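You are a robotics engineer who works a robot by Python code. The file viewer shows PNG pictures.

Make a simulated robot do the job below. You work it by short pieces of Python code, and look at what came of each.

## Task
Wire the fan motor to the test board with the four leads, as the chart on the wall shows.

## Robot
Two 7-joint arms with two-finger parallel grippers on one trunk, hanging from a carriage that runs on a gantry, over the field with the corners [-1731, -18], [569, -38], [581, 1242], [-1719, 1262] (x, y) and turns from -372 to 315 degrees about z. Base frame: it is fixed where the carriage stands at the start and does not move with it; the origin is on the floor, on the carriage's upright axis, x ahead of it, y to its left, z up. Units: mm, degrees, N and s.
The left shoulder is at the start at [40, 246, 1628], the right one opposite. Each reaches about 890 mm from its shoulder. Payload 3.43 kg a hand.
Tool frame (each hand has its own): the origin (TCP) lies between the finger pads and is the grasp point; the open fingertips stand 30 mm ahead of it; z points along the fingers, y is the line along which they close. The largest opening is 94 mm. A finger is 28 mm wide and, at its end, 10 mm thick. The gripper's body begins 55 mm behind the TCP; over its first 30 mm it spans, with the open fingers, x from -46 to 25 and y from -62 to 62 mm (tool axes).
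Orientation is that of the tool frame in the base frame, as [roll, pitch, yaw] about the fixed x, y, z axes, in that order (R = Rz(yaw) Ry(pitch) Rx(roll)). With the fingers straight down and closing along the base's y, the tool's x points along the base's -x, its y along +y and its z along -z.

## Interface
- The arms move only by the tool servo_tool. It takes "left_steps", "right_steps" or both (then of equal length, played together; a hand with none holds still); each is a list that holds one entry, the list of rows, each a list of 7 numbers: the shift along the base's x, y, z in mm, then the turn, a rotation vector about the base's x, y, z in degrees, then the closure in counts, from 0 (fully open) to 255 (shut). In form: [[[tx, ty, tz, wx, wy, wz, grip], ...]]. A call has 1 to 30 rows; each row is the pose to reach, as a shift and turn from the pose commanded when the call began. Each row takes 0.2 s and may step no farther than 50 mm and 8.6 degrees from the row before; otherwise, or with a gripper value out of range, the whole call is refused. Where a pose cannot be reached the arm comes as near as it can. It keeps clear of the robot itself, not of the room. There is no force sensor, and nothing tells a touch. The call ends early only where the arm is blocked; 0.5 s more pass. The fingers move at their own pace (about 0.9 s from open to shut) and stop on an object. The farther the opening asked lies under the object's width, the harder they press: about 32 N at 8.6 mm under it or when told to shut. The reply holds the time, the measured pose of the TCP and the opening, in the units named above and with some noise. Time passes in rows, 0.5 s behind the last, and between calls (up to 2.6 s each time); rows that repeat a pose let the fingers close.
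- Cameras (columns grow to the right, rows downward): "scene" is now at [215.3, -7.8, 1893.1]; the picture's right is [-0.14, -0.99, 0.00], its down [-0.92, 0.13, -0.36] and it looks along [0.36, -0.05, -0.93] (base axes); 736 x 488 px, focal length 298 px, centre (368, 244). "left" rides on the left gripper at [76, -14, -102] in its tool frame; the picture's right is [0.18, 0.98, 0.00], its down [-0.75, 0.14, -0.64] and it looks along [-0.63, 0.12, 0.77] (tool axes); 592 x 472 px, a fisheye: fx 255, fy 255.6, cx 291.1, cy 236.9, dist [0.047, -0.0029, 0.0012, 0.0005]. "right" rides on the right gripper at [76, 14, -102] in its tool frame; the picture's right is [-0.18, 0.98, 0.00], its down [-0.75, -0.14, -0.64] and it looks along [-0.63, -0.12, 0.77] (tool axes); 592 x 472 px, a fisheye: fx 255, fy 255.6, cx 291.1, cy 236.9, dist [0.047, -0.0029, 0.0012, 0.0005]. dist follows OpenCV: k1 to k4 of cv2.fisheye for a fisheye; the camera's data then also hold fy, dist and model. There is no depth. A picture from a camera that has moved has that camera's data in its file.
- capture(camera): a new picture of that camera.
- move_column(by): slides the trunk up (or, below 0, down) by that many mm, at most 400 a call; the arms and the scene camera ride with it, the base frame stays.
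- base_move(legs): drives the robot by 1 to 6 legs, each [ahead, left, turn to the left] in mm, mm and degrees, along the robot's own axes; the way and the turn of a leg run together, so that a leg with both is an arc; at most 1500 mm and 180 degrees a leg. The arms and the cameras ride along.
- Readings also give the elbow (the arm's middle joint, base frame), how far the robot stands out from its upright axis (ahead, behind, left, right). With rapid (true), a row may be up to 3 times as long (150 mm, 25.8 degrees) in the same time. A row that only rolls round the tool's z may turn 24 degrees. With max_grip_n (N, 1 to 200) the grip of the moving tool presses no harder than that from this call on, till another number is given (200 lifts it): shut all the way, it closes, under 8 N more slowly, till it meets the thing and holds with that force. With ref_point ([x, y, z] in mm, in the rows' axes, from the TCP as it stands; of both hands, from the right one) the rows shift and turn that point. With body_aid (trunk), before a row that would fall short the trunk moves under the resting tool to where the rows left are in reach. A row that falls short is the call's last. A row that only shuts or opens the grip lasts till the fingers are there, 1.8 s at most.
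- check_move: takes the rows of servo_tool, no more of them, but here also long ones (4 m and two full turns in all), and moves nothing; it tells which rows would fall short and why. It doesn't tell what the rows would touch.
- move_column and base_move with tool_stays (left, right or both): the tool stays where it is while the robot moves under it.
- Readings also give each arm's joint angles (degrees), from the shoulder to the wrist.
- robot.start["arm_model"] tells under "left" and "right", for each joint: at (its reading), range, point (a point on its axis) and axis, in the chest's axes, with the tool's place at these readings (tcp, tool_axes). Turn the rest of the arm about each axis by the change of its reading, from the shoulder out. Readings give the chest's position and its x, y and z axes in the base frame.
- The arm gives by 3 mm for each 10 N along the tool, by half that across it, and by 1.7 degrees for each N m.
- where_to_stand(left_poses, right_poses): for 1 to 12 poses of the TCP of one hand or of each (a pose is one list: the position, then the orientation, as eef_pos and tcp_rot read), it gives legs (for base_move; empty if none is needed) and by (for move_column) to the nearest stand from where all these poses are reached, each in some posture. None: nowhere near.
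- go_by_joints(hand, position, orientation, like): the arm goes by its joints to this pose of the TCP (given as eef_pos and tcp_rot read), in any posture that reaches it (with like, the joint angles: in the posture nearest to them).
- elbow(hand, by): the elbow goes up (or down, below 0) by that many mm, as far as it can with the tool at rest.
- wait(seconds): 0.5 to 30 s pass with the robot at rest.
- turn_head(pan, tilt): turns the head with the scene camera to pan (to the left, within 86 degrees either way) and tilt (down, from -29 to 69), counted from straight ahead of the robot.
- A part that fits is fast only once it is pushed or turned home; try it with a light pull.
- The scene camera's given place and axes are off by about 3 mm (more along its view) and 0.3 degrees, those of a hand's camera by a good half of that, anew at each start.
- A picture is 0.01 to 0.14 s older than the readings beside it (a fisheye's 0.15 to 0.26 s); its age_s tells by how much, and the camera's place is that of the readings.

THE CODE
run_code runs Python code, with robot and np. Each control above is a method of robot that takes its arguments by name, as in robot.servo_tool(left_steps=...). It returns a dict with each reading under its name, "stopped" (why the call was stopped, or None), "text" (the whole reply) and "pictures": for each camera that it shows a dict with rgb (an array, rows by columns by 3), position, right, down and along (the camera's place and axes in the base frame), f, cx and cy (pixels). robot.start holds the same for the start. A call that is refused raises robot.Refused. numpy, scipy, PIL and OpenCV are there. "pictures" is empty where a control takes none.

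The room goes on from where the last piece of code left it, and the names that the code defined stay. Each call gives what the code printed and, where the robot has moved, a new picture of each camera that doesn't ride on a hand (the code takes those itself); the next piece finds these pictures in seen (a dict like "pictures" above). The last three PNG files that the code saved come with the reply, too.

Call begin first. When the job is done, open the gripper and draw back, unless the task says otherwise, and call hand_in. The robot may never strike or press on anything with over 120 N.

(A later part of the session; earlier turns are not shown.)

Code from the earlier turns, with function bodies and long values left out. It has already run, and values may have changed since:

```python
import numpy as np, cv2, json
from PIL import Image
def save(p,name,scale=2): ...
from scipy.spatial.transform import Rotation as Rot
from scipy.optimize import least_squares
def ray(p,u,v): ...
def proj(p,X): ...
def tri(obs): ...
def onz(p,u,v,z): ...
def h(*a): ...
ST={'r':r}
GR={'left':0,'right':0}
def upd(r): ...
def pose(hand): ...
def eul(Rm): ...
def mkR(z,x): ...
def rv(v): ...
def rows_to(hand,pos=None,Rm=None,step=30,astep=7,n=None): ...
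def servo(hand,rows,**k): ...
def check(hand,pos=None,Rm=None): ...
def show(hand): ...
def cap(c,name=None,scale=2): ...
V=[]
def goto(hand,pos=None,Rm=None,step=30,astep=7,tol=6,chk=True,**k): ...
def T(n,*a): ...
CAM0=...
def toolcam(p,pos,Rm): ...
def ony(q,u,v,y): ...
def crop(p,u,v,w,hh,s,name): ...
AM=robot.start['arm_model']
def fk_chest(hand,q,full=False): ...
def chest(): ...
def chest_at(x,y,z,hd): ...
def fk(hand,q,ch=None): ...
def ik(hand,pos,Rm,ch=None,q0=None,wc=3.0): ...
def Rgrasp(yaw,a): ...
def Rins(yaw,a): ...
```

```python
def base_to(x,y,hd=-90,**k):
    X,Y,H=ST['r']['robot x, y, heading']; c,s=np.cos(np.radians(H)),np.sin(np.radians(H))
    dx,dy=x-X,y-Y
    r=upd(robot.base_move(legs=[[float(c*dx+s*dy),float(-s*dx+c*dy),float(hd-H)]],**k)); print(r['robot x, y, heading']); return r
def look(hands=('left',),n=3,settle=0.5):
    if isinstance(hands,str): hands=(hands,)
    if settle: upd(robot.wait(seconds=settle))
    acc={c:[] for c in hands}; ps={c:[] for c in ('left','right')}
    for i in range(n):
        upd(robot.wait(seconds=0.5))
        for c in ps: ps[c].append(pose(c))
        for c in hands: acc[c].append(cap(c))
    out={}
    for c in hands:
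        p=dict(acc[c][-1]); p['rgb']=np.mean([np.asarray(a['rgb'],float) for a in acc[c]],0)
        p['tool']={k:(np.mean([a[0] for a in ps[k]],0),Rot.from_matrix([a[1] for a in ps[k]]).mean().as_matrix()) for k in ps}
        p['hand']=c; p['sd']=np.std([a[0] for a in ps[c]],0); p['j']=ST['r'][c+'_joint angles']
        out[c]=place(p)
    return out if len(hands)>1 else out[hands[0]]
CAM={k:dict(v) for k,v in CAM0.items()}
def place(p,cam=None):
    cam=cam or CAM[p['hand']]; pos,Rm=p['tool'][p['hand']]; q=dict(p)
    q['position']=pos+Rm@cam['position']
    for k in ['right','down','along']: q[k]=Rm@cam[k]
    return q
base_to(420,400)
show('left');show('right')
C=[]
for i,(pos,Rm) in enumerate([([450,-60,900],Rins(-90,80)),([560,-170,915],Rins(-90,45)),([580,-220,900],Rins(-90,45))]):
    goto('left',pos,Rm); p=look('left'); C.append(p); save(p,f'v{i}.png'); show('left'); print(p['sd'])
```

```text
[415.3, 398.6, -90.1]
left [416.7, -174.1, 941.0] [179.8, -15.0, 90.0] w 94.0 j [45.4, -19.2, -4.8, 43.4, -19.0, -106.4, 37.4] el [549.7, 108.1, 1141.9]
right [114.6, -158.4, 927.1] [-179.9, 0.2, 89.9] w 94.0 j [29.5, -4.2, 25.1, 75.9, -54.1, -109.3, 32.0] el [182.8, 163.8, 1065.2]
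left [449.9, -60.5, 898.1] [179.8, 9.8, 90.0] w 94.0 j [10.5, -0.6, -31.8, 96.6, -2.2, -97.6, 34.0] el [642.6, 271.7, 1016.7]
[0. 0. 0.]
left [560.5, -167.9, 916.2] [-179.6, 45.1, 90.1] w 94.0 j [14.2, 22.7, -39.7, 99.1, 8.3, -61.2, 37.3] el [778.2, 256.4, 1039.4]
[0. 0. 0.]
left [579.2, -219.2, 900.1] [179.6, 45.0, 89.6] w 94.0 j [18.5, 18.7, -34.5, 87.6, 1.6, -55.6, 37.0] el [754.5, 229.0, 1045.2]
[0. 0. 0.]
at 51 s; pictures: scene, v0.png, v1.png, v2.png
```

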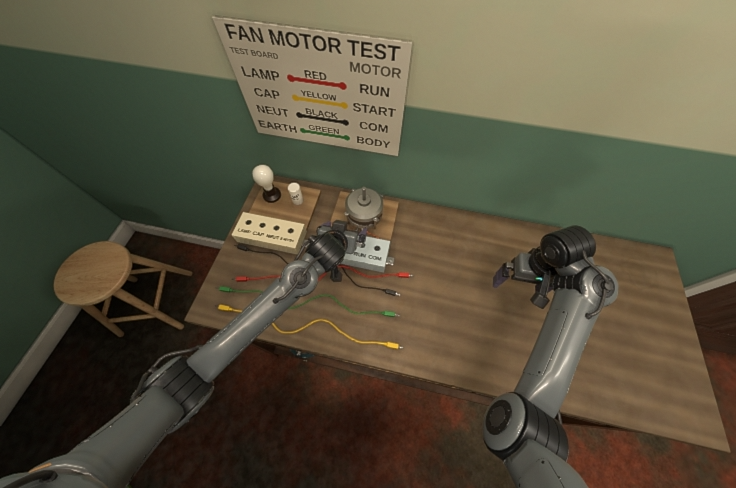

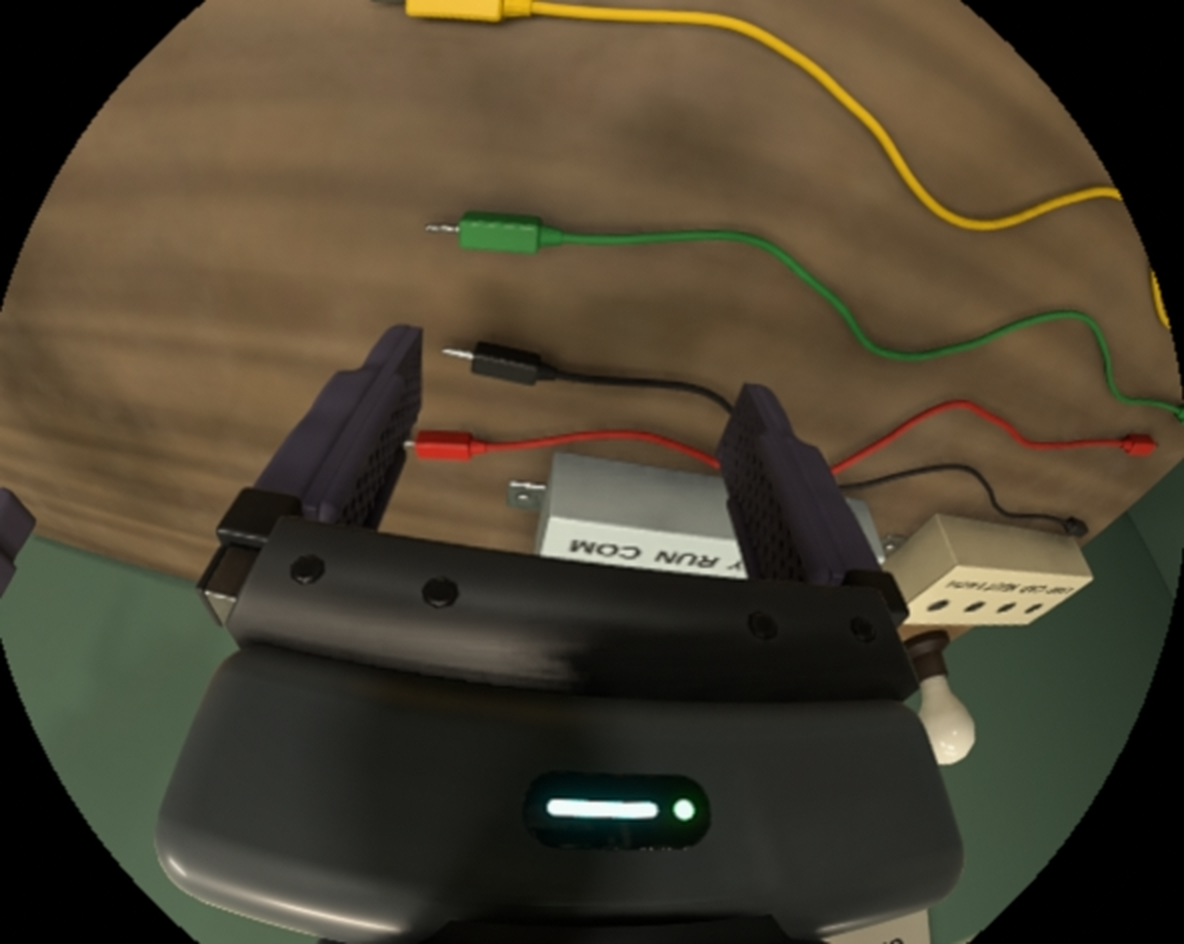

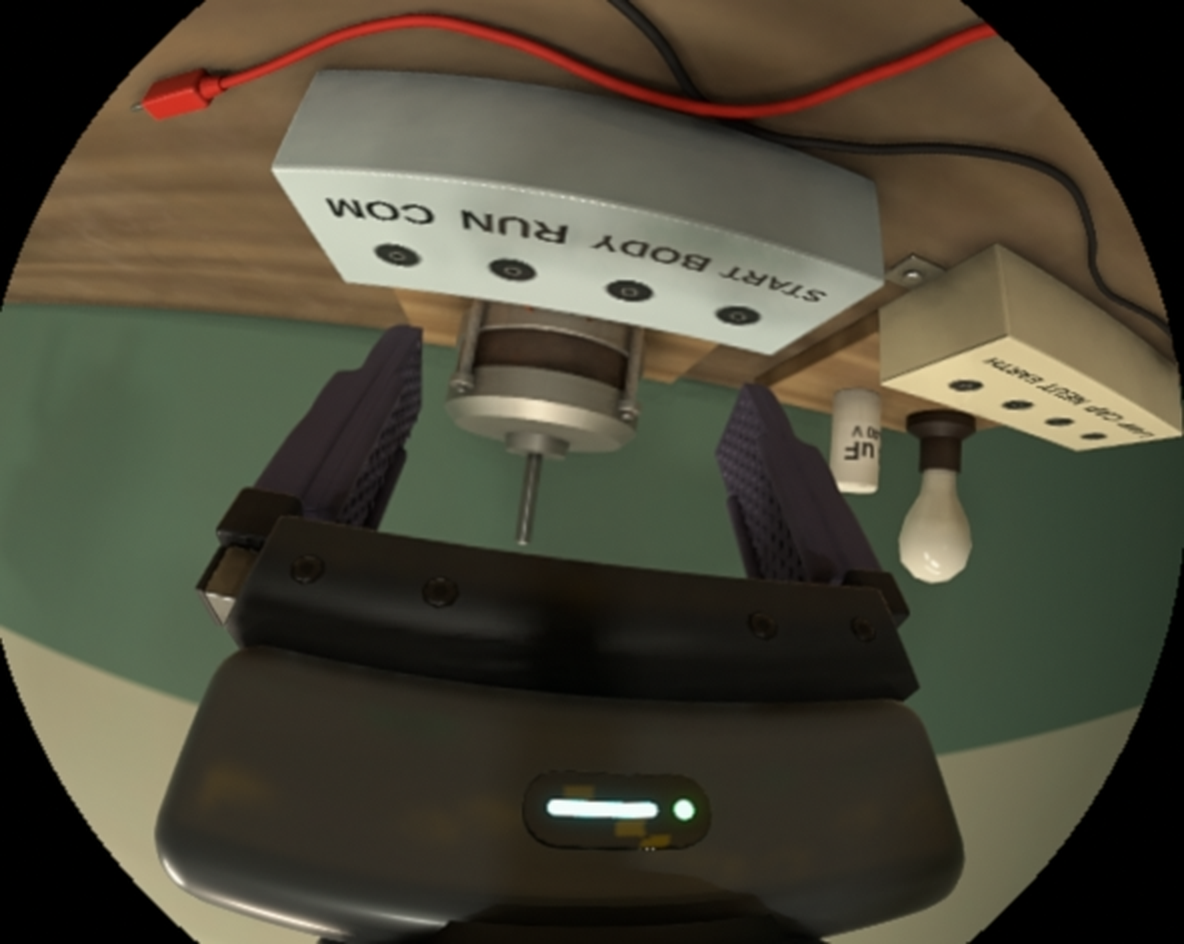

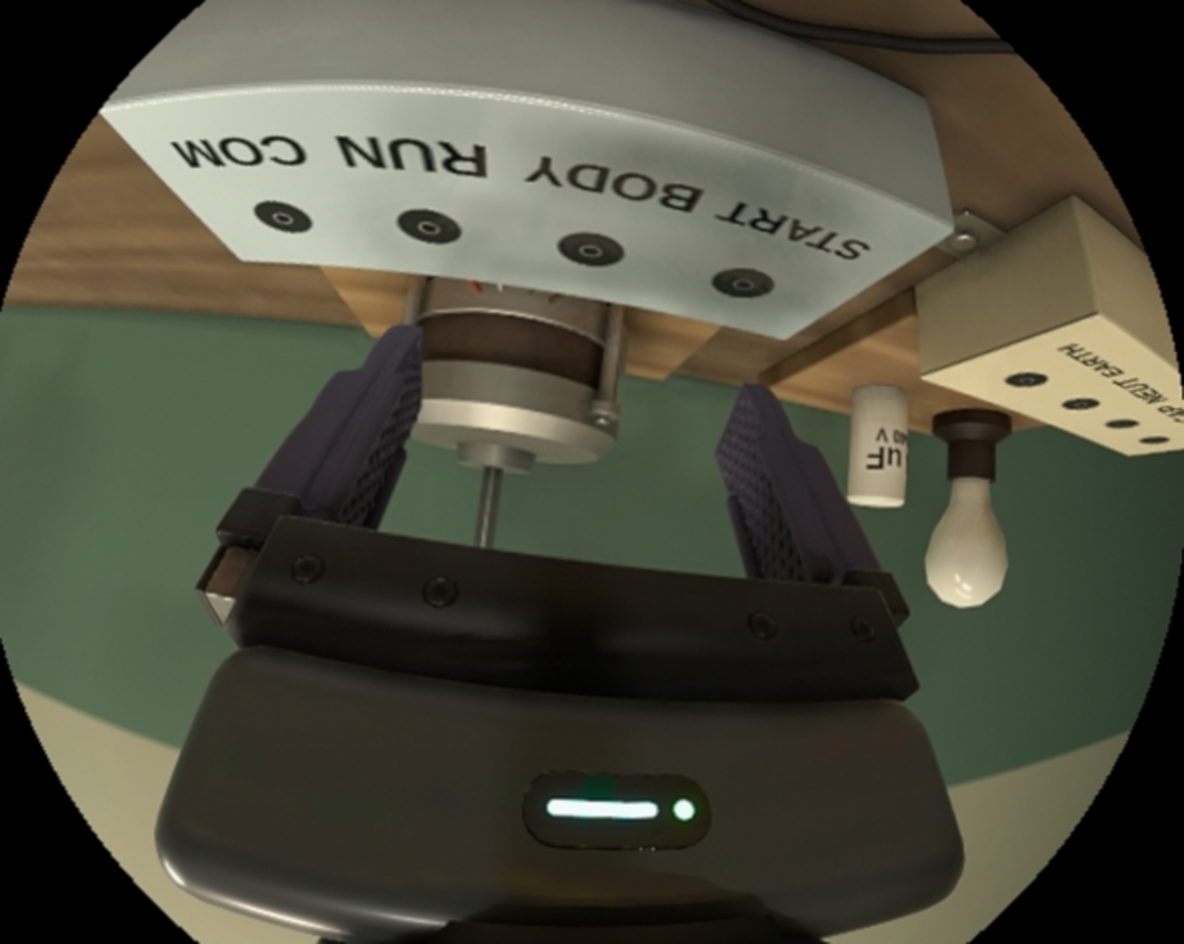

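```python
from scipy import ndimage as ndi
NAMES=['LAMP','CAP','NEUT','EARTH','START','BODY','RUN','COM']
SK={'LAMP':[883.5,-222.4,845],'CAP':[838.9,-222,845],'NEUT':[794.2,-221.7,845],'EARTH':[749.7,-221.3,845],'START':[620,-220.6,845],'BODY':[575.3,-220.2,845],'RUN':[530,-219.8,845],'COM':[485,-219.6,845]}
SK={k:np.array(v,float) for k,v in SK.items()}
def ortho(p,c,half=16,res=0.25,z=None,hy=None):
    hy=hy or half
    xs=c[0]-np.arange(-half,half+1e-6,res); ys=c[1]+np.arange(-hy,hy+1e-6,res)   # as seen by the robot: right = -x, down = +y
    X,Y=np.meshgrid(xs,ys); W=np.stack([X,Y,np.full_like(X,c[2] if z is None else z)],-1)
    uv=proj(p,W).astype(np.float32)
    im=cv2.remap(np.asarray(p['rgb'],np.float32),uv[...,0],uv[...,1],cv2.INTER_CUBIC)
    return im,X,Y,uv
def findsock(p,c):
    c=np.array(c,float)
    for it in range(3):
        im,X,Y,uv=ortho(p,c); g=im.mean(2); rr=np.hypot(X-c[0],Y-c[1])
        if uv[...,0].min()<3 or uv[...,0].max()>588 or uv[...,1].min()<3 or uv[...,1].max()>468: return None
        hi=np.median(g[(rr>12.5)&(rr<15.5)]); lo=np.median(g[(rr>4.5)&(rr<7)])
        if hi-lo<25: return None
        m=ndi.binary_fill_holes(g<(hi+lo)/2); lab,n=ndi.label(m); l=lab[lab.shape[0]//2,lab.shape[1]//2]
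        if l==0: return None
        m=lab==l; c=np.array([X[m].mean(),Y[m].mean(),c[2]]); rad=np.sqrt(m.sum()*.0625/np.pi)
    ev=np.sqrt(np.linalg.eigvalsh(np.cov(np.stack([X[m],Y[m]]))))*2
    if not(7<ev[0] and ev[1]<10.5): return None
    return proj(p,c),c,ev
for i,(pos,Rm) in enumerate([([640,-215,930],Rins(-60,60)),([700,-215,905],Rins(-90,45)),([815,-215,905],Rins(-90,45)),([800,-215,930],Rins(-50,55)),([730,-230,945],Rins(-20,70)),([650,-225,940],Rins(-130,60)),([540,-215,920],Rins(-125,50))]):
    try: goto('left',pos,Rm)
    except RuntimeError as e: print(i,e); continue
    p=look('left',n=1); C.append(p); show('left')
for i,p in enumerate(C):
    print(i,[(k,np.round(f[1][:2]-SK[k][:2],1).tolist(),np.round(f[2],1).tolist()) for k in NAMES if (f:=findsock(p,SK[k]))])
```

```text
left [641.2, -215.0, 929.9] [180.0, 29.9, 120.3] w 94.0 j [24.4, 14.1, -28.8, 84.9, 11.4, -83.3, 44.7] el [728.9, 196.4, 1054.3]
left [699.3, -216.8, 905.5] [-179.8, 45.0, 90.1] w 94.0 j [10.4, 18.9, -10.2, 89.7, -15.2, -50.8, 31.2] el [767.5, 273.3, 1034.8]
left [815.6, -215.0, 905.1] [-179.9, 45.0, 90.1] w 94.0 j [10.4, 24.1, 3.6, 83.4, -30.8, -43.1, 33.3] el [803.9, 273.8, 1049.6]
left [800.6, -214.0, 930.1] [179.6, 35.1, 129.8] w 94.0 j [19.7, 22.8, -16.0, 84.6, 6.7, -76.8, 47.0] el [785.7, 224.8, 1055.2]
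left [729.8, -230.5, 945.0] [-179.9, 20.2, 160.0] w 94.0 j [34.9, 12.5, -21.6, 68.9, 19.5, -96.4, 62.8] el [726.3, 144.3, 1090.0]
left [649.0, -225.8, 939.6] [-179.8, 30.0, 50.1] w 94.0 j [29.4, -9.0, 30.4, 76.0, -53.8, -82.8, -12.0] el [622.8, 170.0, 1065.4]
left [540.2, -216.3, 919.6] [179.9, 39.8, 54.9] w 94.0 j [16.8, -9.8, 9.5, 83.6, -36.3, -64.7, -7.1] el [613.2, 233.0, 1035.1]
0 [('LAMP', [4.8, -4.4], [9.0, 9.4]), ('CAP', [3.4, -3.6], [8.6, 9.6]), ('NEUT', [2.0, -3.1], [8.7, 9.2]), ('EARTH', [0.5, -2.6], [8.9, 9.0])]
1 [('LAMP', [6.3, -1.1], [8.9, 9.3]), ('CAP', [5.0, -1.3], [9.0, 9.2]), ('NEUT', [3.9, -1.2], [8.7, 9.0]), ('EARTH', [2.6, -1.1], [8.8, 8.9]), ('START', [0.5, -0.1], [8.9, 9.0]), ('BODY', [-0.1, -0.1], [8.9, 9.0]), ('RUN', [-0.2, 0.0], [8.8, 9.0]), ('COM', [-0.3, 0.2], [8.7, 9.0])]
2 [('CAP', [3.3, 0.6], [8.8, 9.1]), ('NEUT', [2.0, 0.7], [8.8, 9.0]), ('EARTH', [0.6, 0.8], [8.7, 8.9]), ('START', [-1.1, 1.2], [9.0, 9.1]), ('BODY', [-1.4, 1.2], [9.0, 9.2]), ('RUN', [-1.2, 1.3], [8.9, 9.1]), ('COM', [-1.1, 1.6], [8.8, 8.9])]
3 [('LAMP', [3.8, 0.5], [8.9, 8.9]), ('CAP', [3.0, 0.4], [8.8, 8.9]), ('NEUT', [2.0, 0.5], [8.9, 9.0]), ('EARTH', [0.9, 0.5], [8.9, 9.0]), ('START', [0.1, 1.1], [8.9, 9.0]), ('BODY', [-0.2, 1.1], [9.0, 9.1])]
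4 [('LAMP', [5.3, -1.9], [8.9, 9.1]), ('CAP', [3.6, -1.7], [9.0, 9.1]), ('NEUT', [2.2, -1.5], [9.0, 9.1]), ('EARTH', [0.8, -1.6], [9.1, 9.3]), ('START', [-1.2, -0.8], [9.0, 9.0]), ('BODY', [-1.7, -0.8], [8.9, 9.1]), ('RUN', [-1.6, -0.7], [8.8, 9.0])]
5 [('LAMP', [2.9, -3.2], [9.2, 9.2]), ('CAP', [1.6, -3.2], [9.1, 9.4]), ('NEUT', [0.0, -3.0], [9.1, 9.2]), ('EARTH', [-1.2, -2.9], [9.0, 9.2]), ('START', [-2.6, -2.1], [8.7, 9.0])]
6 [('LAMP', [4.1, -0.4], [8.9, 9.0]), ('CAP', [3.3, -0.3], [9.0, 9.1]), ('NEUT', [2.5, -0.2], [9.0, 9.0]), ('EARTH', [1.6, -0.2], [9.0, 9.0])]
7 [('LAMP', [5.4, -0.0], [8.8, 8.9]), ('CAP', [4.6, -0.1], [8.9, 9.0]), ('NEUT', [3.6, 0.0], [8.9, 9.0]), ('EARTH', [2.7, -0.0], [9.0, 9.0])]
8 [('EARTH', [-1.3, 0.6], [8.9, 9.1]), ('START', [-1.6, 0.9], [9.0, 9.1]), ('BODY', [-1.8, 0.9], [8.9, 9.0]), ('RUN', [-1.5, 0.9], [8.8, 8.9]), ('COM', [-1.4, 1.1], [8.8, 8.8])]
9 [('START', [-1.1, 0.3], [9.1, 9.1]), ('BODY', [-1.6, 0.3], [9.1, 9.2]), ('RUN', [-1.5, 0.4], [8.9, 9.1]), ('COM', [-1.6, 0.3], [8.9, 9.0])]
at 71 s; pictures: scene
```

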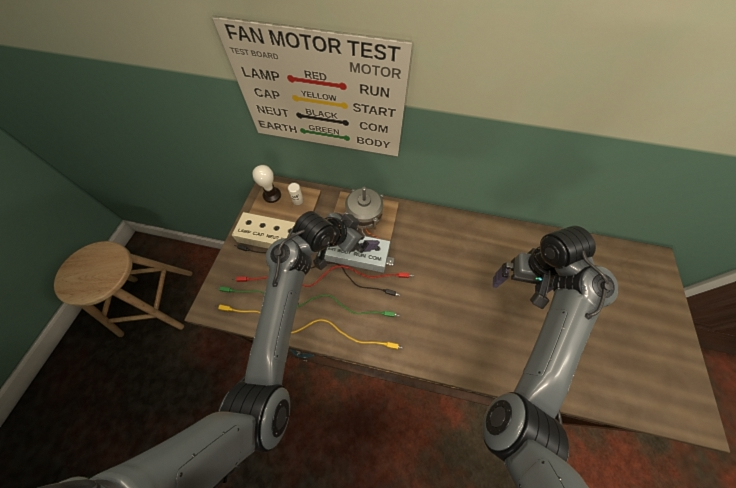

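```python
def toolpose_from_cam(p,hand):
    c=CAM0[hand]; Mc=np.stack([c['right'],c['down'],c['along']],1); Mw=np.stack([p['right'],p['down'],p['along']],1)
    Rm=Rot.from_matrix(Mw@np.linalg.inv(Mc)).as_matrix(); return np.array(p['position'])-Rm@c['position'],Rm
for p in V:
    p['hand']='left'; p['tool']={'left':toolpose_from_cam(p,'left')}
ALL=C+V
OBS=[]
for i,p in enumerate(ALL):
    for j,k in enumerate(NAMES):
        f=findsock(p,SK[k])
        if f and f[2][1]-f[2][0]<0.45: OBS.append((i,j,f[0]))
print(len(OBS))
def adjcam(c,d):
    q=dict(c); q['position']=c['position']+d[:3]; Rm=rv(d[3:6])
    for k in ['right','down','along']: q[k]=Rm@c[k]
    return q
def movep(p,d):
    q=dict(p); pos,Rm=p['tool'][p['hand']]; q['tool']=dict(p['tool']); q['tool'][p['hand']]=(pos+d[:3],rv(d[3:6])@Rm); return q
S0=np.array([SK[k] for k in NAMES])
def bres(x):
    cam=adjcam(CAM0['left'],x[:6]); Sx=S0+x[6:30].reshape(8,3); D=x[30:].reshape(-1,6)
    ps=[place(movep(p,D[i]),cam) for i,p in enumerate(ALL)]
    r=[(proj(ps[i],Sx[j])-uv)/0.12 for i,j,uv in OBS]
    return np.r_[np.ravel(r),x[:3]/1.5,x[3:6]/0.2,(D[:,:3]/0.6).ravel(),(D[:,3:]/0.12).ravel()]
o=least_squares(bres,np.zeros(30+6*len(ALL)))
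np.set_printoptions(precision=2,suppress=True)
x=o.x; cov=np.linalg.inv(o.jac.T@o.jac)
print('cam',x[:6],np.sqrt(np.diag(cov))[:6]); print(S0+x[6:30].reshape(8,3)); print(x[30:].reshape(-1,6)); print('rms px',np.sqrt(np.mean(o.fun[:2*len(OBS)]**2))*.12)
```

```text
82
cam [1.28 0.9  0.01 0.15 0.07 0.02] [0.36 0.41 0.43 0.06 0.09 0.06]
[[ 884.95 -221.2   845.05]
 [ 840.09 -220.85  844.98]
 [ 794.96 -220.44  844.95]
 [ 749.94 -220.08  844.86]
 [ 619.94 -219.07  844.56]
 [ 574.99 -218.62  844.53]
 [ 529.78 -218.26  844.4 ]
 [ 484.66 -217.92  844.31]]
[[ 0.36  0.36  0.32 -0.02 -0.01  0.19]
 [-0.5   0.02  0.29 -0.01 -0.03 -0.06]
 [ 0.54 -0.69  0.56 -0.03 -0.02 -0.12]
 [ 0.11 -0.7   0.49 -0.04 -0.01 -0.01]
 [-0.02 -0.09 -0.21 -0.   -0.01 -0.08]
 [ 0.06  0.47 -0.58  0.02  0.01 -0.08]
 [-0.79 -0.22  0.14 -0.01  0.01  0.02]
 [-0.57  0.33 -0.32  0.02  0.03  0.04]
 [ 0.36 -0.12  0.42 -0.01 -0.04  0.01]
 [ 0.14  0.32  0.17  0.02 -0.02 -0.06]
 [-0.46  0.43  0.08  0.01  0.04 -0.15]
 [ 0.22  0.07 -0.3   0.02 -0.05  0.03]
 [ 0.24 -0.01  0.12 -0.01  0.05 -0.02]
 [ 0.31  0.1  -0.1   0.01 -0.06  0.09]
 [ 0.54 -0.4  -0.89 -0.03 -0.12  0.07]
 [-0.53  0.16 -0.19  0.01  0.03  0.03]]
rms px 0.0380692557108925
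at 71 s; pictures: none, as the robot has not moved
```

```python
CAM['left']=adjcam(CAM0['left'],x[:6]); Sx=S0+x[6:30].reshape(8,3); D=x[30:].reshape(-1,6)
SK={k:Sx[j] for j,k in enumerate(NAMES)}
ALL=[place(movep(p,D[i])) for i,p in enumerate(ALL)]; C=ALL[:10]; V=ALL[10:]
from PIL import ImageDraw
def omap(p,c,hx,hy,z,res=0.25,grid=10,name=None,gain=1.0):
    im,X,Y,uv=ortho(p,[c[0],c[1],z],hx,res,hy=hy)
    I=Image.fromarray(np.clip(im*gain,0,255).astype(np.uint8)); d=ImageDraw.Draw(I)
    for gx in np.arange(np.ceil((c[0]-hx)/grid)*grid,c[0]+hx,grid):
        u=(c[0]+hx-gx)/res; d.text((u-9,0),str(int(gx)),fill=(255,255,255))
        for gy in np.arange(np.ceil((c[1]-hy)/grid)*grid,c[1]+hy,grid):
            v=(gy-c[1]+hy)/res; d.ellipse((u-1,v-1,u+1,v+1),fill=(0,255,255))
    for gy in np.arange(np.ceil((c[1]-hy)/grid)*grid,c[1]+hy,grid):
        d.text((0,(gy-c[1]+hy)/res-5),str(int(gy)),fill=(255,255,255))
    if name: I.save(name)
    return I
omap(V[1],[830,-60],130,125,806.5,name='a.png'); omap(C[0],[440,-70],100,130,806.5,name='b.png')
for n,a in [('corner bot',((4,708,272),(5,864,321))),('red tip',((0,610,446),(1,658,196),(2,696,191),(3,754,27))),('blk tip',((1,691,418),(2,724,413),(3,789,245)))]: T(n,*a)
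print('box bottom',tri(h((C[1],997,245),(C[2],1075,197),(C[0],940,517),(V[4],708,272),(V[5],864,321))))
print('box bottom m',tri(h((C[1],876,182),(C[2],926,98),(V[3],268,191),(V[2],235,367))))
print('box bottom m2',tri(h((C[1],317,71),(C[0],555,455))))
```

```text
corner bot [ 720.06 -167.72  800.49] [[0.0, 0.1], [0.1, -0.1]]
red tip [877.65 -50.2  806.88] [[-0.3, -0.2], [-0.3, -0.1], [0.6, 0.1], [0.2, 0.1]]
blk tip [ 919.19 -154.67  803.44] [[-0.2, 0.0], [0.8, 0.1], [-0.6, -0.2]]
box bottom (array([ 719.27, -167.34,  803.08]), [[0.4, 0.9], [0.1, 1.2], [-1.2, -0.9], [0.1, -0.3], [0.8, -0.2]])
box bottom m (array([ 652.  , -167.16,  801.06]), [[-0.8, 0.1], [-0.3, 1.0], [0.6, -0.4], [-0.1, -0.4]])
box bottom m2 (array([ 452.98, -166.79,  801.08]), [[-0.3, 1.4], [0.3, -0.9]])
at 71 s; pictures: a.png, b.png
```

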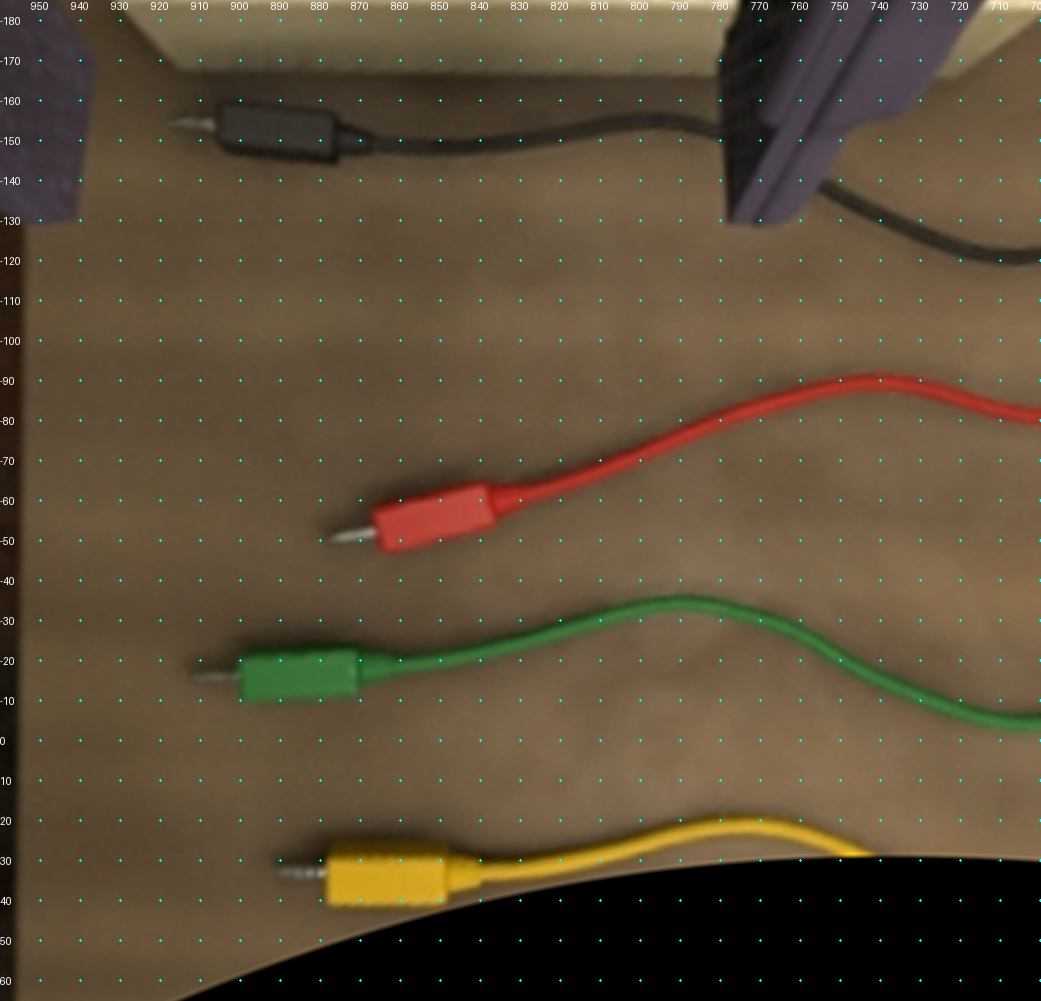

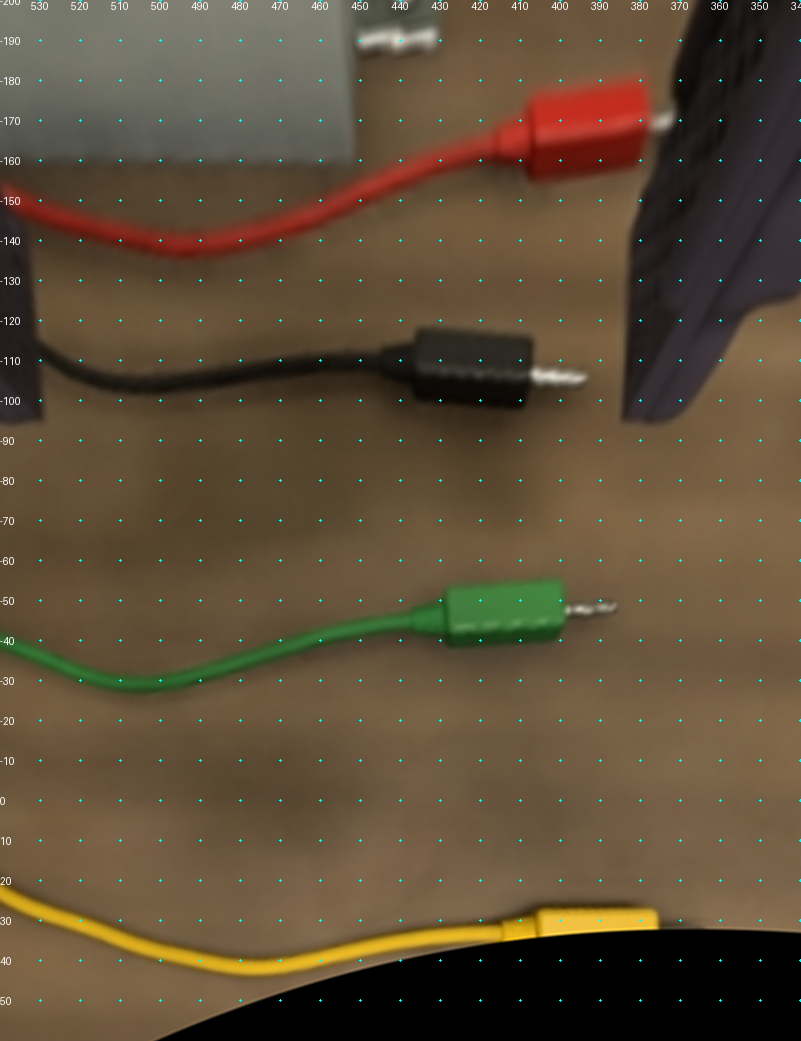

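```python
for uv,y in [((1092/4+100,209/4+140),47),((1033/4+100,345/4+140),47),((444/4+100,97/4+140),-47),((441/4+100,262/4+140),-47)]:
    print(ony(CAM['left'],uv[0]-.5+.125,uv[1]-.5+.125,y))
ZT=800.0; ZA=805.5; TIPZ=28.0
def grasp_pose(sh,yaw,a=45,m=3.0,c=1.5):
    Rm=Rgrasp(yaw,a); p=np.array([np.cos(np.radians(yaw)),np.sin(np.radians(yaw)),0])
    B=Rm@np.array([13.5,0,TIPZ]); A=Rm@np.array([-13.5,0,TIPZ])
    pos=np.array([sh[0],sh[1],0.])-p*m-B; pos[2]=ZT+c-A[2]
    return pos,Rm
def setgrip(hand,g,n=2,**k):
    GR[hand]=g; return servo(hand,[[0]*6+[g]]*n,**k)
goto('left',[520,-100,940],Rins(-130,70))
pos,Rm=grasp_pose([376,33],180); print(pos)
print(check('left',pos+[0,0,70],Rm))
goto('left',pos+[0,0,70],Rm); setgrip('left',170); show('left')
G=[look('left',n=1)]; save(G[0],'v0.png')
```

```text
[14.32 47.   27.1 ]
[-12.22  47.    27.88]
[ 16.59 -47.    23.32]
[ -9.94 -47.    22.6 ]
[408.34  33.   830.84]
left hand would fall short: row 8, 9, 10, 11, 12 (row 8: joint 5, 7 at its end (1 is at the shoulder); short by 4.0 mm and 3.0 degrees; another posture of the arm reaches the last pose; with body_aid the robot looks for a place from which the rows are in reach)
Traceback (most recent call last):
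  File "code15", line 15, in <module>
    goto('left',pos+[0,0,70],Rm); setgrip('left',170); show('left')
    ~~~~^^^^^^^^^^^^^^^^^^^^^^^^
  File "code8", line 5, in goto
    if 'every row' not in t: raise RuntimeError(t)
                             ^^^^^^^^^^^^^^^^^^^^^
RuntimeError: left hand would fall short: row 8, 9, 10, 11, 12 (row 8: joint 5, 7 at its end (1 is at the shoulder); short by 4.0 mm and 3.0 degrees; another posture of the arm reaches the last pose; with body_aid the robot looks for a place from which the rows are in reach)
at 74 s; pictures: scene
```

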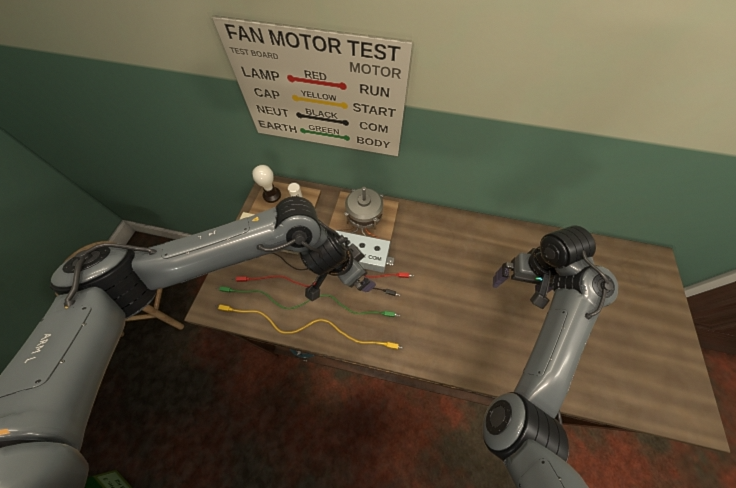

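```python
print(ST['r']['text'])
q,e,m=ik('left',pos+[0,0,70],Rm); print(q,e,m,fk('left',q)[2][3])
def family(hand,pos,Rm,ch=None,j3s=range(-140,141,20),q0=None):
    rg=np.array(AM[hand]['range']); out=[]
    for j3 in j3s:
      for s7 in (-100,0,100):
        def res(v):
            q=np.r_[v[:2],j3,v[2:]]; P_,R_,_=fk(hand,q,ch); return np.r_[P_-pos,200*Rot.from_matrix(R_@Rm.T).as_rotvec()]
        idx=[0,1,3,4,5,6]
        o=least_squares(res,[30,20,80,0,-50,s7],bounds=(rg[idx,0],rg[idx,1]),max_nfev=40)
        if o.cost<0.5:
            q=np.r_[o.x[:2],j3,o.x[2:]]
            if not any(np.abs(q-u).max()<2 for u in out): out.append(q); print(np.round(q),np.round(fk(hand,q,ch)[2][3]))
    return out
family('left',pos+[0,0,70],Rm); print()
family('left',np.array([620,-195,900.]),Rins(-90,45));
```

```text
clock: 74.4
left_eef_pos: [520.2, -100.3, 939.5]
left_tcp_rot: [-179.8, 20.2, 50.2]
left_grip_width: 94.0
left_joint angles: [58.6, 35.4, -75.1, 98.7, -67.4, -30.5, 99.5]
left_elbow: [835.5, 105.8, 1200.3]
right_eef_pos: [114.9, -159.0, 926.1]
right_tcp_rot: [-179.9, 0.2, 89.9]
right_grip_width: 94.0
right_joint angles: [29.5, -4.1, 25.1, 75.9, -54.1, -109.2, 32.1]
right_elbow: [183.4, 167.7, 1065.0]
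left joints allow a turn about the tool's z of: [300.0, -80.0]
trunk travel left (down, up): [-498.0, 283.0]
robot x, y, heading: [414.8, 398.8, -90.1]
stands out: [611.0, 94.0, 494.0, 399.0]
chest position: [415.6, 398.1, 1345.0]
chest axes: [[0.0007, -1.0, 0.0], [1.0, 0.0007, 0.0], [0.0, 0.0, 1.0]]
head pan, tilt: [11.9, 61.9]
[  53.25   38.95  -91.67  106.17  -33.16   -6.92 -132.36] 0.01523701139791358 37.825391043523084 [ 850.71  132.18 1174.84]
[  87.   25. -140.  107.    3.   -2. -111.] [ 785.   44. 1305.]
[  74.   34. -120.  107.  -14.   -3. -121.] [ 830.   79. 1248.]
[  59.   38. -100.  107.  -28.   -6. -129.] [ 849.  116. 1196.]
[  45.   38.  -80.  106.  -40.   -9. -137.] [ 849.  155. 1146.]
[  30.   34.  -60.  104.  -53.  -15. -144.] [ 831.  197. 1098.]
[  17.   25.  -40.  102.  -67.  -23. -152.] [ 789.  241. 1052.]
[   8.   11.  -20.   99.  -83.  -35. -160.] [ 716.  283. 1018.]

[  90.   28. -140.   94.  -16.  -42.  144.] [ 805.   51. 1323.]
[  78.   38. -120.   94.  -17.  -45.  126.] [ 850.   85. 1270.]
[  63.   43. -100.   94.  -17.  -47.  110.] [ 870.  120. 1220.]
[ 48.  44. -80.  94. -16. -50.  95.] [ 873.  156. 1172.]
[ 33.  40. -60.  94. -13. -52.  78.] [ 860.  194. 1122.]
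[ 19.  31. -40.  94.  -8. -54.  55.] [ 822.  238. 1070.]
[  8.  14. -20.  94.   2. -55.  23.] [ 736.  282. 1022.]
[  5. -10.   0.  94.  12. -52. -16.] [ 605.  300. 1015.]
at 74 s; pictures: none, as the robot has not moved
```

```python
def ikpos(hand,pos,Rm,ch,s7):
    rg=np.array(AM[hand]['range'],float).copy()
    if s7>0: rg[6,0]=-172
    q,e,m=ik(hand,pos,Rm,ch,q0=[30,10,0,60,-30,-40,s7],wc=3.0); return q,e,m
for a in (45,35):
  for ch_ in [(100,400,1345,-90),(100,400,1450,-90),(200,330,1450,-90),(100,330,1450,-90),(0,330,1450,-90),(100,250,1480,-90),(200,250,1480,-90),(200,250,1450,-70)]:
    ch=chest_at(*ch_); s=''
    for sh,yaw in [([376,33],180),([399,-47],185),([407,-107],175),([378,-169],190)]:
        pg,Rg=grasp_pose(sh,yaw,a); q,e,m=ikpos('left',pg,Rg,ch,130); s+=f' | {np.round(q[2:]).astype(int)} e{e:.0f} m{m:.0f}'
    q,e,m=ikpos('left',np.array([620,-195,877.]),Rins(-90,a),ch,0); s+=f' || {np.round(q[2:]).astype(int)} e{e:.0f} m{m:.0f}'
    print(a,ch_,s)
```

```text
45 (100, 400, 1345, -90)  | [-13  78 -81   1 172] e0 m0 | [-29  61 -76   9 172] e0 m0 | [  70   44  -44 -109   81] e0 m6 | [ 65  35 -54 -91 105] e0 m24 || [  1  69 -35 -25  39] e0 m49
45 (100, 400, 1450, -90)  | [-40  53 -67  14 160] e0 m12 | [ 68  33 -54 -86  90] e0 m29 | [ 57  11   0 -80  41] e13 m9 | [ 64  11   0 -70  52] e16 m9 || [ -8  44 -26 -10  28] e0 m42
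45 (200, 330, 1450, -90)  | [-20  77 -65  -6 165] e0 m7 | [-19  62 -68  -5 163] e0 m9 | [ 60  37 -61 -87  96] e0 m22 | [ 50  36 -56 -70 108] e0 m21 || [-19  76 -11 -21  45] e0 m61
45 (100, 330, 1450, -90)  | [-29  68 -64  10 162] e0 m10 | [-35  50 -67  14 160] e0 m12 | [-99  21 -50  56 171] e0 m1 | [ 63  28 -41 -79  86] e0 m26 || [  5  62 -28 -15  26] e0 m55
45 (0, 330, 1450, -90)  | [-49  51 -64  29 155] e0 m17 | [ 79  30 -54 -95  80] e0 m20 | [ 61  11   0 -86  32] e9 m9 | [ 68  11   0 -78  44] e7 m9 || [ -4  36 -33   1  25] e0 m34
45 (100, 250, 1480, -90)  | [-22  70 -61   9 155] e0 m17 | [-26  57 -64  12 156] e0 m16 | [-68  31 -63  34 153] e0 m19 | [ 67  36 -59 -79  96] e0 m25 || [ 10  69 -26 -11  25] e0 m53
45 (200, 250, 1480, -90)  | [-15  79 -62  -7 156] e0 m16 | [-14  68 -65  -6 158] e0 m14 | [-39  48 -67   7 155] e0 m17 | [ 43  43 -70 -60 121] e0 m14 || [ -7  82 -10 -18  35] e0 m52
45 (200, 250, 1450, -70)  | [-44  75 -66  -5 165] e0 m7 | [-42  60 -68  -5 163] e0 m9 | [ 36  31 -64 -81 102] e0 m17 | [ 27  30 -58 -64 113] e0 m16 || [-34  75 -15 -22  37] e0 m53
35 (100, 400, 1345, -90)  | [ -5  83 -84 -14 172] e13 m0 | [-11  66 -84 -15 172] e5 m0 | [  58   60  -30 -107   72] e0 m8 | [ 56  48 -51 -92 107] e0 m22 || [  6  70 -28 -16  31] e0 m56
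35 (100, 400, 1450, -90)  | [-26  64 -68  -6 163] e0 m9 | [ 58  46 -59 -84 100] e0 m25 | [ 49  26 -11 -82  55] e0 m24 | [ 53  12   0 -67  58] e2 m10 || [-15  44 -16   3  33] e0 m42
35 (200, 330, 1450, -90)  | [-13  83 -67 -23 166] e0 m6 | [ -9  70 -71 -25 164] e0 m8 | [ 50  53 -59 -87 100] e0 m16 | [ 37  48 -54 -69 118] e0 m20 || [-21  75   0 -10  42] e0 m60
35 (100, 330, 1450, -90)  | [-19  77 -66  -7 165] e0 m7 | [-20  61 -69  -7 163] e0 m9 | [-59  31 -68  15 155] e0 m16 | [ 49  39 -50 -75 103] e0 m27 || [  5  61 -21  -3  24] e0 m53
35 (0, 330, 1450, -90)  | [-30  64 -64   9 159] e0 m13 | [-41  41 -68  13 156] e0 m16 | [ 57  28 -29 -88  61] e0 m26 | [ 59  29 -21 -80  68] e0 m27 || [-16  36 -19  16  36] e0 m34
35 (100, 250, 1480, -90)  | [-11  80 -62  -9 156] e0 m16 | [-12  68 -66  -9 158] e0 m14 | [-38  48 -67   3 153] e0 m17 | [ 35  43 -71 -57 126] e0 m13 || [  3  67 -15   4  29] e0 m54
35 (200, 250, 1480, -90)  | [ -6  86 -63 -25 156] e0 m16 | [ -4  76 -67 -26 157] e0 m15 | [-22  59 -69 -17 155] e0 m15 | [ 38  58 -62 -66 121] e0 m17 || [-10  79   0  -5  33] e0 m50
35 (200, 250, 1450, -70)  | [-37  82 -68 -23 166] e0 m6 | [-31  68 -71 -25 164] e0 m8 | [ 27  48 -64 -82 107] e0 m13 | [ 13  44 -57 -64 124] e0 m16 || [-33  73  -7 -11  33] e0 m52
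at 74 s; pictures: none, as the robot has not moved
```

```python
for a in (45,35):
  for ch_ in [(565,400,1345,-90),(565,350,1450,-90),(565,450,1400,-90),(565,500,1345,-90),(565,300,1500,-90),(565,450,1400,-60),(565,450,1400,-40)]:
    ch=chest_at(*ch_); s=''
    for sh,yaw in [([376,33],180),([399,-47],185),([407,-107],175),([378,-169],190)]:
        pg,Rg=grasp_pose(sh,yaw,a); q,e,m=ik('right',pg,Rg,ch,q0=[20,20,-50,80,0,-90,-50]); s+=f' | {np.round(q[1:]).astype(int)} e{e:.0f} m{m:.0f}'
    q,e,m=ik('right',np.array([620,-195,877.]),Rins(-90,a),ch,q0=[30,10,-40,70,0,-60,50]); s+=f' || {np.round(q[1:]).astype(int)} e{e:.0f} m{m:.0f}'
    print(a,ch_,s)
```

```text
45 (565, 400, 1345, -90)  | [  19  -63   89    0 -115  -37] e22 m0 | [  10  -64   73    1 -114  -45] e0 m1 | [  -2  -57   49    2 -108  -45] e0 m7 | [  0 -56  42 -30 -96 -30] e0 m19 || [  4 -76  68   5 -63  71] e0 m27
45 (565, 350, 1450, -90)  | [  13  -69   72   -2 -107  -27] e0 m8 | [   5  -68   58   -7 -101  -30] e0 m14 | [-10 -60  25  -3 -91 -34] e0 m13 | [ -7 -67  24  -2 -81 -45] e0 m16 || [  0 -83  54  18 -52  68] e0 m23
45 (565, 450, 1400, -90)  | [  10  -63   67    0 -108  -39] e0 m7 | [ -1 -60  45 -17 -98 -31] e0 m17 | [-16 -55  11   0 -83 -44] e22 m7 | [-13 -61  10   0 -73 -56] e25 m8 || [ -7 -78  39   1 -46  77] e0 m16
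45 (565, 500, 1345, -90)  | [   9  -60   69    2 -113  -46] e0 m2 | [  -1  -58   46   -9 -101  -44] e0 m14 | [-16 -52  10   0 -85 -49] e27 m7 | [-13 -58  10   0 -74 -61] e31 m8 || [ -9 -72  34  -6 -45  76] e0 m14
45 (565, 300, 1500, -90)  | [  11  -71   65   -9 -101  -16] e0 m14 | [  2 -70  48 -27 -94  -7] e0 m21 | [-15 -63  14   0 -82 -31] e2 m8 | [-12 -70  14   0 -74 -41] e1 m11 || [ -3 -86  49  25 -47  67] e0 m20
45 (565, 450, 1400, -60)  | [  28  -34   91    2 -113  -32] e0 m2 | [  27  -36   80    1 -109  -40] e0 m6 | [  21  -31   62    2 -107  -41] e0 m8 | [ 25 -30  55 -40 -96 -17] e0 m19 || [ 24 -47  77  26 -59  53] e0 m47
45 (565, 450, 1400, -40)  | [  28  -10  102    5 -110  -31] e0 m5 | [  30   -9   93    3 -108  -38] e0 m7 | [  27   -2   79    1 -109  -40] e0 m6 | [ 33  -4  78  -2 -99 -48] e0 m16 || [ 35 -24  93  33 -61  52] e0 m51
35 (565, 400, 1345, -90)  | [  19  -55   94    0 -115  -42] e1 m0 | [  12  -56   80    2 -110  -51] e0 m5 | [   2  -50   59    5 -106  -51] e0 m9 | [  3 -46  50 -38 -94 -29] e0 m21 || [  3 -83  66  28 -57  58] e0 m26
35 (565, 350, 1450, -90)  | [  17  -62   81   -1 -101  -32] e0 m14 | [ 10 -60  67  -9 -97 -33] e0 m18 | [ -2 -51  40 -32 -90 -12] e0 m21 | [  1 -59  38 -22 -80 -32] e0 m24 || [ -3 -89  48  34 -45  63] e0 m20
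35 (565, 450, 1400, -90)  | [  13  -55   75    2 -104  -45] e0 m11 | [  3 -50  53 -31 -95 -24] e0 m20 | [-14 -47  12   0 -80 -48] e4 m9 | [-11 -50  11   0 -70 -61] e12 m9 || [ -7 -87  37  15 -43  77] e0 m16
35 (565, 500, 1345, -90)  | [  11  -52   76    3 -109  -52] e0 m6 | [   2  -49   55   -7 -100  -50] e0 m15 | [-15 -44  11   0 -82 -52] e11 m8 | [-11 -47  11   0 -72 -66] e20 m9 || [ -8 -83  36   7 -43  78] e0 m15
35 (565, 300, 1500, -90)  | [ 16 -64  74 -18 -95 -12] e0 m20 | [  8 -63  59 -35 -89  -4] e0 m26 | [ -2 -57  39 -23 -85 -15] e0 m21 | [  1 -63  37 -14 -77 -34] e0 m24 || [ -7 -94  39  38 -41  67] e0 m16
35 (565, 450, 1400, -60)  | [  27  -25   98    4 -107  -39] e0 m8 | [  26  -26   87    3 -104  -46] e0 m11 | [  21  -21   71    3 -103  -46] e0 m12 | [ 26 -18  63 -38 -92 -26] e0 m23 || [ 26 -60  73  41 -54  53] e0 m43
35 (565, 450, 1400, -40)  | [  25   -3  107   12 -103  -41] e0 m12 | [  25    1   99    4 -102  -46] e0 m13 | [  23    7   86    2 -104  -46] e0 m11 | [ 28  13  81 -26 -94 -37] e0 m21 || [ 48 -58  89  47 -64  69] e0 m37
at 74 s; pictures: none, as the robot has not moved
```

```python
goto('left',[600,-120,950],Rins(-90,55))
upd(robot.move_column(by=100)); base_to(562,340); show('left'); show('right')
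goto('left',[880,-80,1020],Rins(-90,55)); show('left')
CR=[]
for i,(pos,Rm) in enumerate([([480,-150,960],Rins(-90,60)),([530,-205,905],Rins(-90,45)),([600,-200,910],Rins(-70,45)),([560,-220,940],Rins(-45,60)),([520,-190,925],Rins(-115,50))]):
    try: goto('right',pos,Rm)
    except RuntimeError as e: print(i,e); continue
    p=look('right',n=2); CR.append(p); show('right')
for i,p in enumerate(CR):
    print(i,[(k,np.round(f[1][:2]-SK[k][:2],1).tolist(),np.round(f[2],1).tolist()) for k in NAMES if (f:=findsock(p,SK[k]))])
save(CR[1],'v0.png')
```

```text
STOPPED: the arm was blocked (arm near the robot's body); the commanded pose is now the measured one
[559.1, 340.3, -90.0]
left [745.4, -176.5, 960.9] [179.8, 35.0, 89.7] w 94.0 j [51.7, 45.0, -72.9, 108.4, -56.1, -55.1, 126.8] el [1030.4, 91.9, 1201.5]
right [261.5, -216.6, 936.7] [-179.9, 0.2, 89.9] w 94.0 j [29.5, -4.0, 25.1, 75.7, -54.4, -109.0, 32.4] el [331.0, 109.6, 1076.5]
left [879.8, -79.5, 1023.2] [179.8, 35.0, 89.7] w 94.0 j [46.0, 77.4, -67.1, 132.5, -50.7, -44.7, 124.6] el [1133.3, 219.7, 1295.5]
right [480.7, -149.1, 958.4] [-179.8, 29.6, 90.1] w 94.0 j [13.8, 12.7, -29.8, 107.3, -43.6, -86.2, 75.4] el [258.7, 195.9, 1041.3]
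right [532.3, -203.9, 905.6] [179.9, 45.4, 90.0] w 94.0 j [45.5, 23.9, -83.8, 91.7, -7.0, -67.7, 90.9] el [209.5, 66.2, 1133.9]
right [596.4, -199.5, 909.5] [-180.0, 44.9, 109.9] w 94.0 j [48.6, 20.5, -85.2, 89.1, -13.6, -54.4, 84.1] el [228.4, 53.8, 1142.2]
right [562.0, -220.5, 941.4] [-180.0, 29.8, 135.1] w 94.0 j [56.1, 21.8, -72.6, 82.0, -53.4, -31.6, 81.3] el [219.3, 26.1, 1185.3]
right [518.9, -191.0, 925.7] [179.8, 40.3, 64.7] w 94.0 j [39.3, 13.9, -64.5, 86.8, -40.4, -88.9, 124.1] el [265.4, 78.5, 1104.2]
0 [('NEUT', [-6.6, 2.1], [8.3, 8.7]), ('EARTH', [-5.6, 1.9], [8.3, 8.4]), ('START', [-3.1, 1.3], [8.4, 8.6]), ('BODY', [-2.5, 1.1], [8.4, 8.7]), ('RUN', [-1.7, 0.9], [8.5, 8.6]), ('COM', [-1.1, 0.8], [8.4, 8.7])]
1 [('EARTH', [-2.9, 1.3], [8.2, 8.5]), ('START', [-0.2, 0.2], [8.4, 8.8]), ('BODY', [0.3, 0.0], [8.4, 8.9]), ('RUN', [0.9, -0.5], [8.5, 9.0]), ('COM', [1.2, -0.9], [8.4, 8.8])]
2 [('LAMP', [-7.5, 2.3], [8.5, 9.4]), ('CAP', [-6.3, 2.0], [8.6, 9.0]), ('NEUT', [-5.1, 1.8], [8.5, 8.6]), ('EARTH', [-3.7, 1.5], [8.4, 8.6]), ('START', [-1.5, 0.2], [8.5, 8.8]), ('BODY', [-1.0, -0.0], [8.5, 8.9]), ('RUN', [-0.5, -0.4], [8.5, 8.9]), ('COM', [-0.3, -0.6], [8.5, 8.7])]
3 [('LAMP', [-6.5, 1.8], [8.7, 9.2]), ('CAP', [-5.4, 1.6], [8.6, 9.0]), ('NEUT', [-4.3, 1.6], [8.4, 8.6]), ('EARTH', [-3.0, 1.1], [8.4, 8.5]), ('START', [-0.1, 0.3], [8.5, 8.6]), ('BODY', [0.7, 0.1], [8.7, 8.8]), ('RUN', [1.4, -0.3], [8.7, 8.8]), ('COM', [2.1, -0.5], [8.7, 8.8])]
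4 [('START', [-1.4, 0.7], [8.6, 8.9]), ('BODY', [-1.3, 0.6], [8.7, 9.0]), ('RUN', [-1.0, 0.8], [8.7, 8.8]), ('COM', [-1.1, 1.0], [8.6, 8.8])]
at 98 s; pictures: scene, v0.png
```

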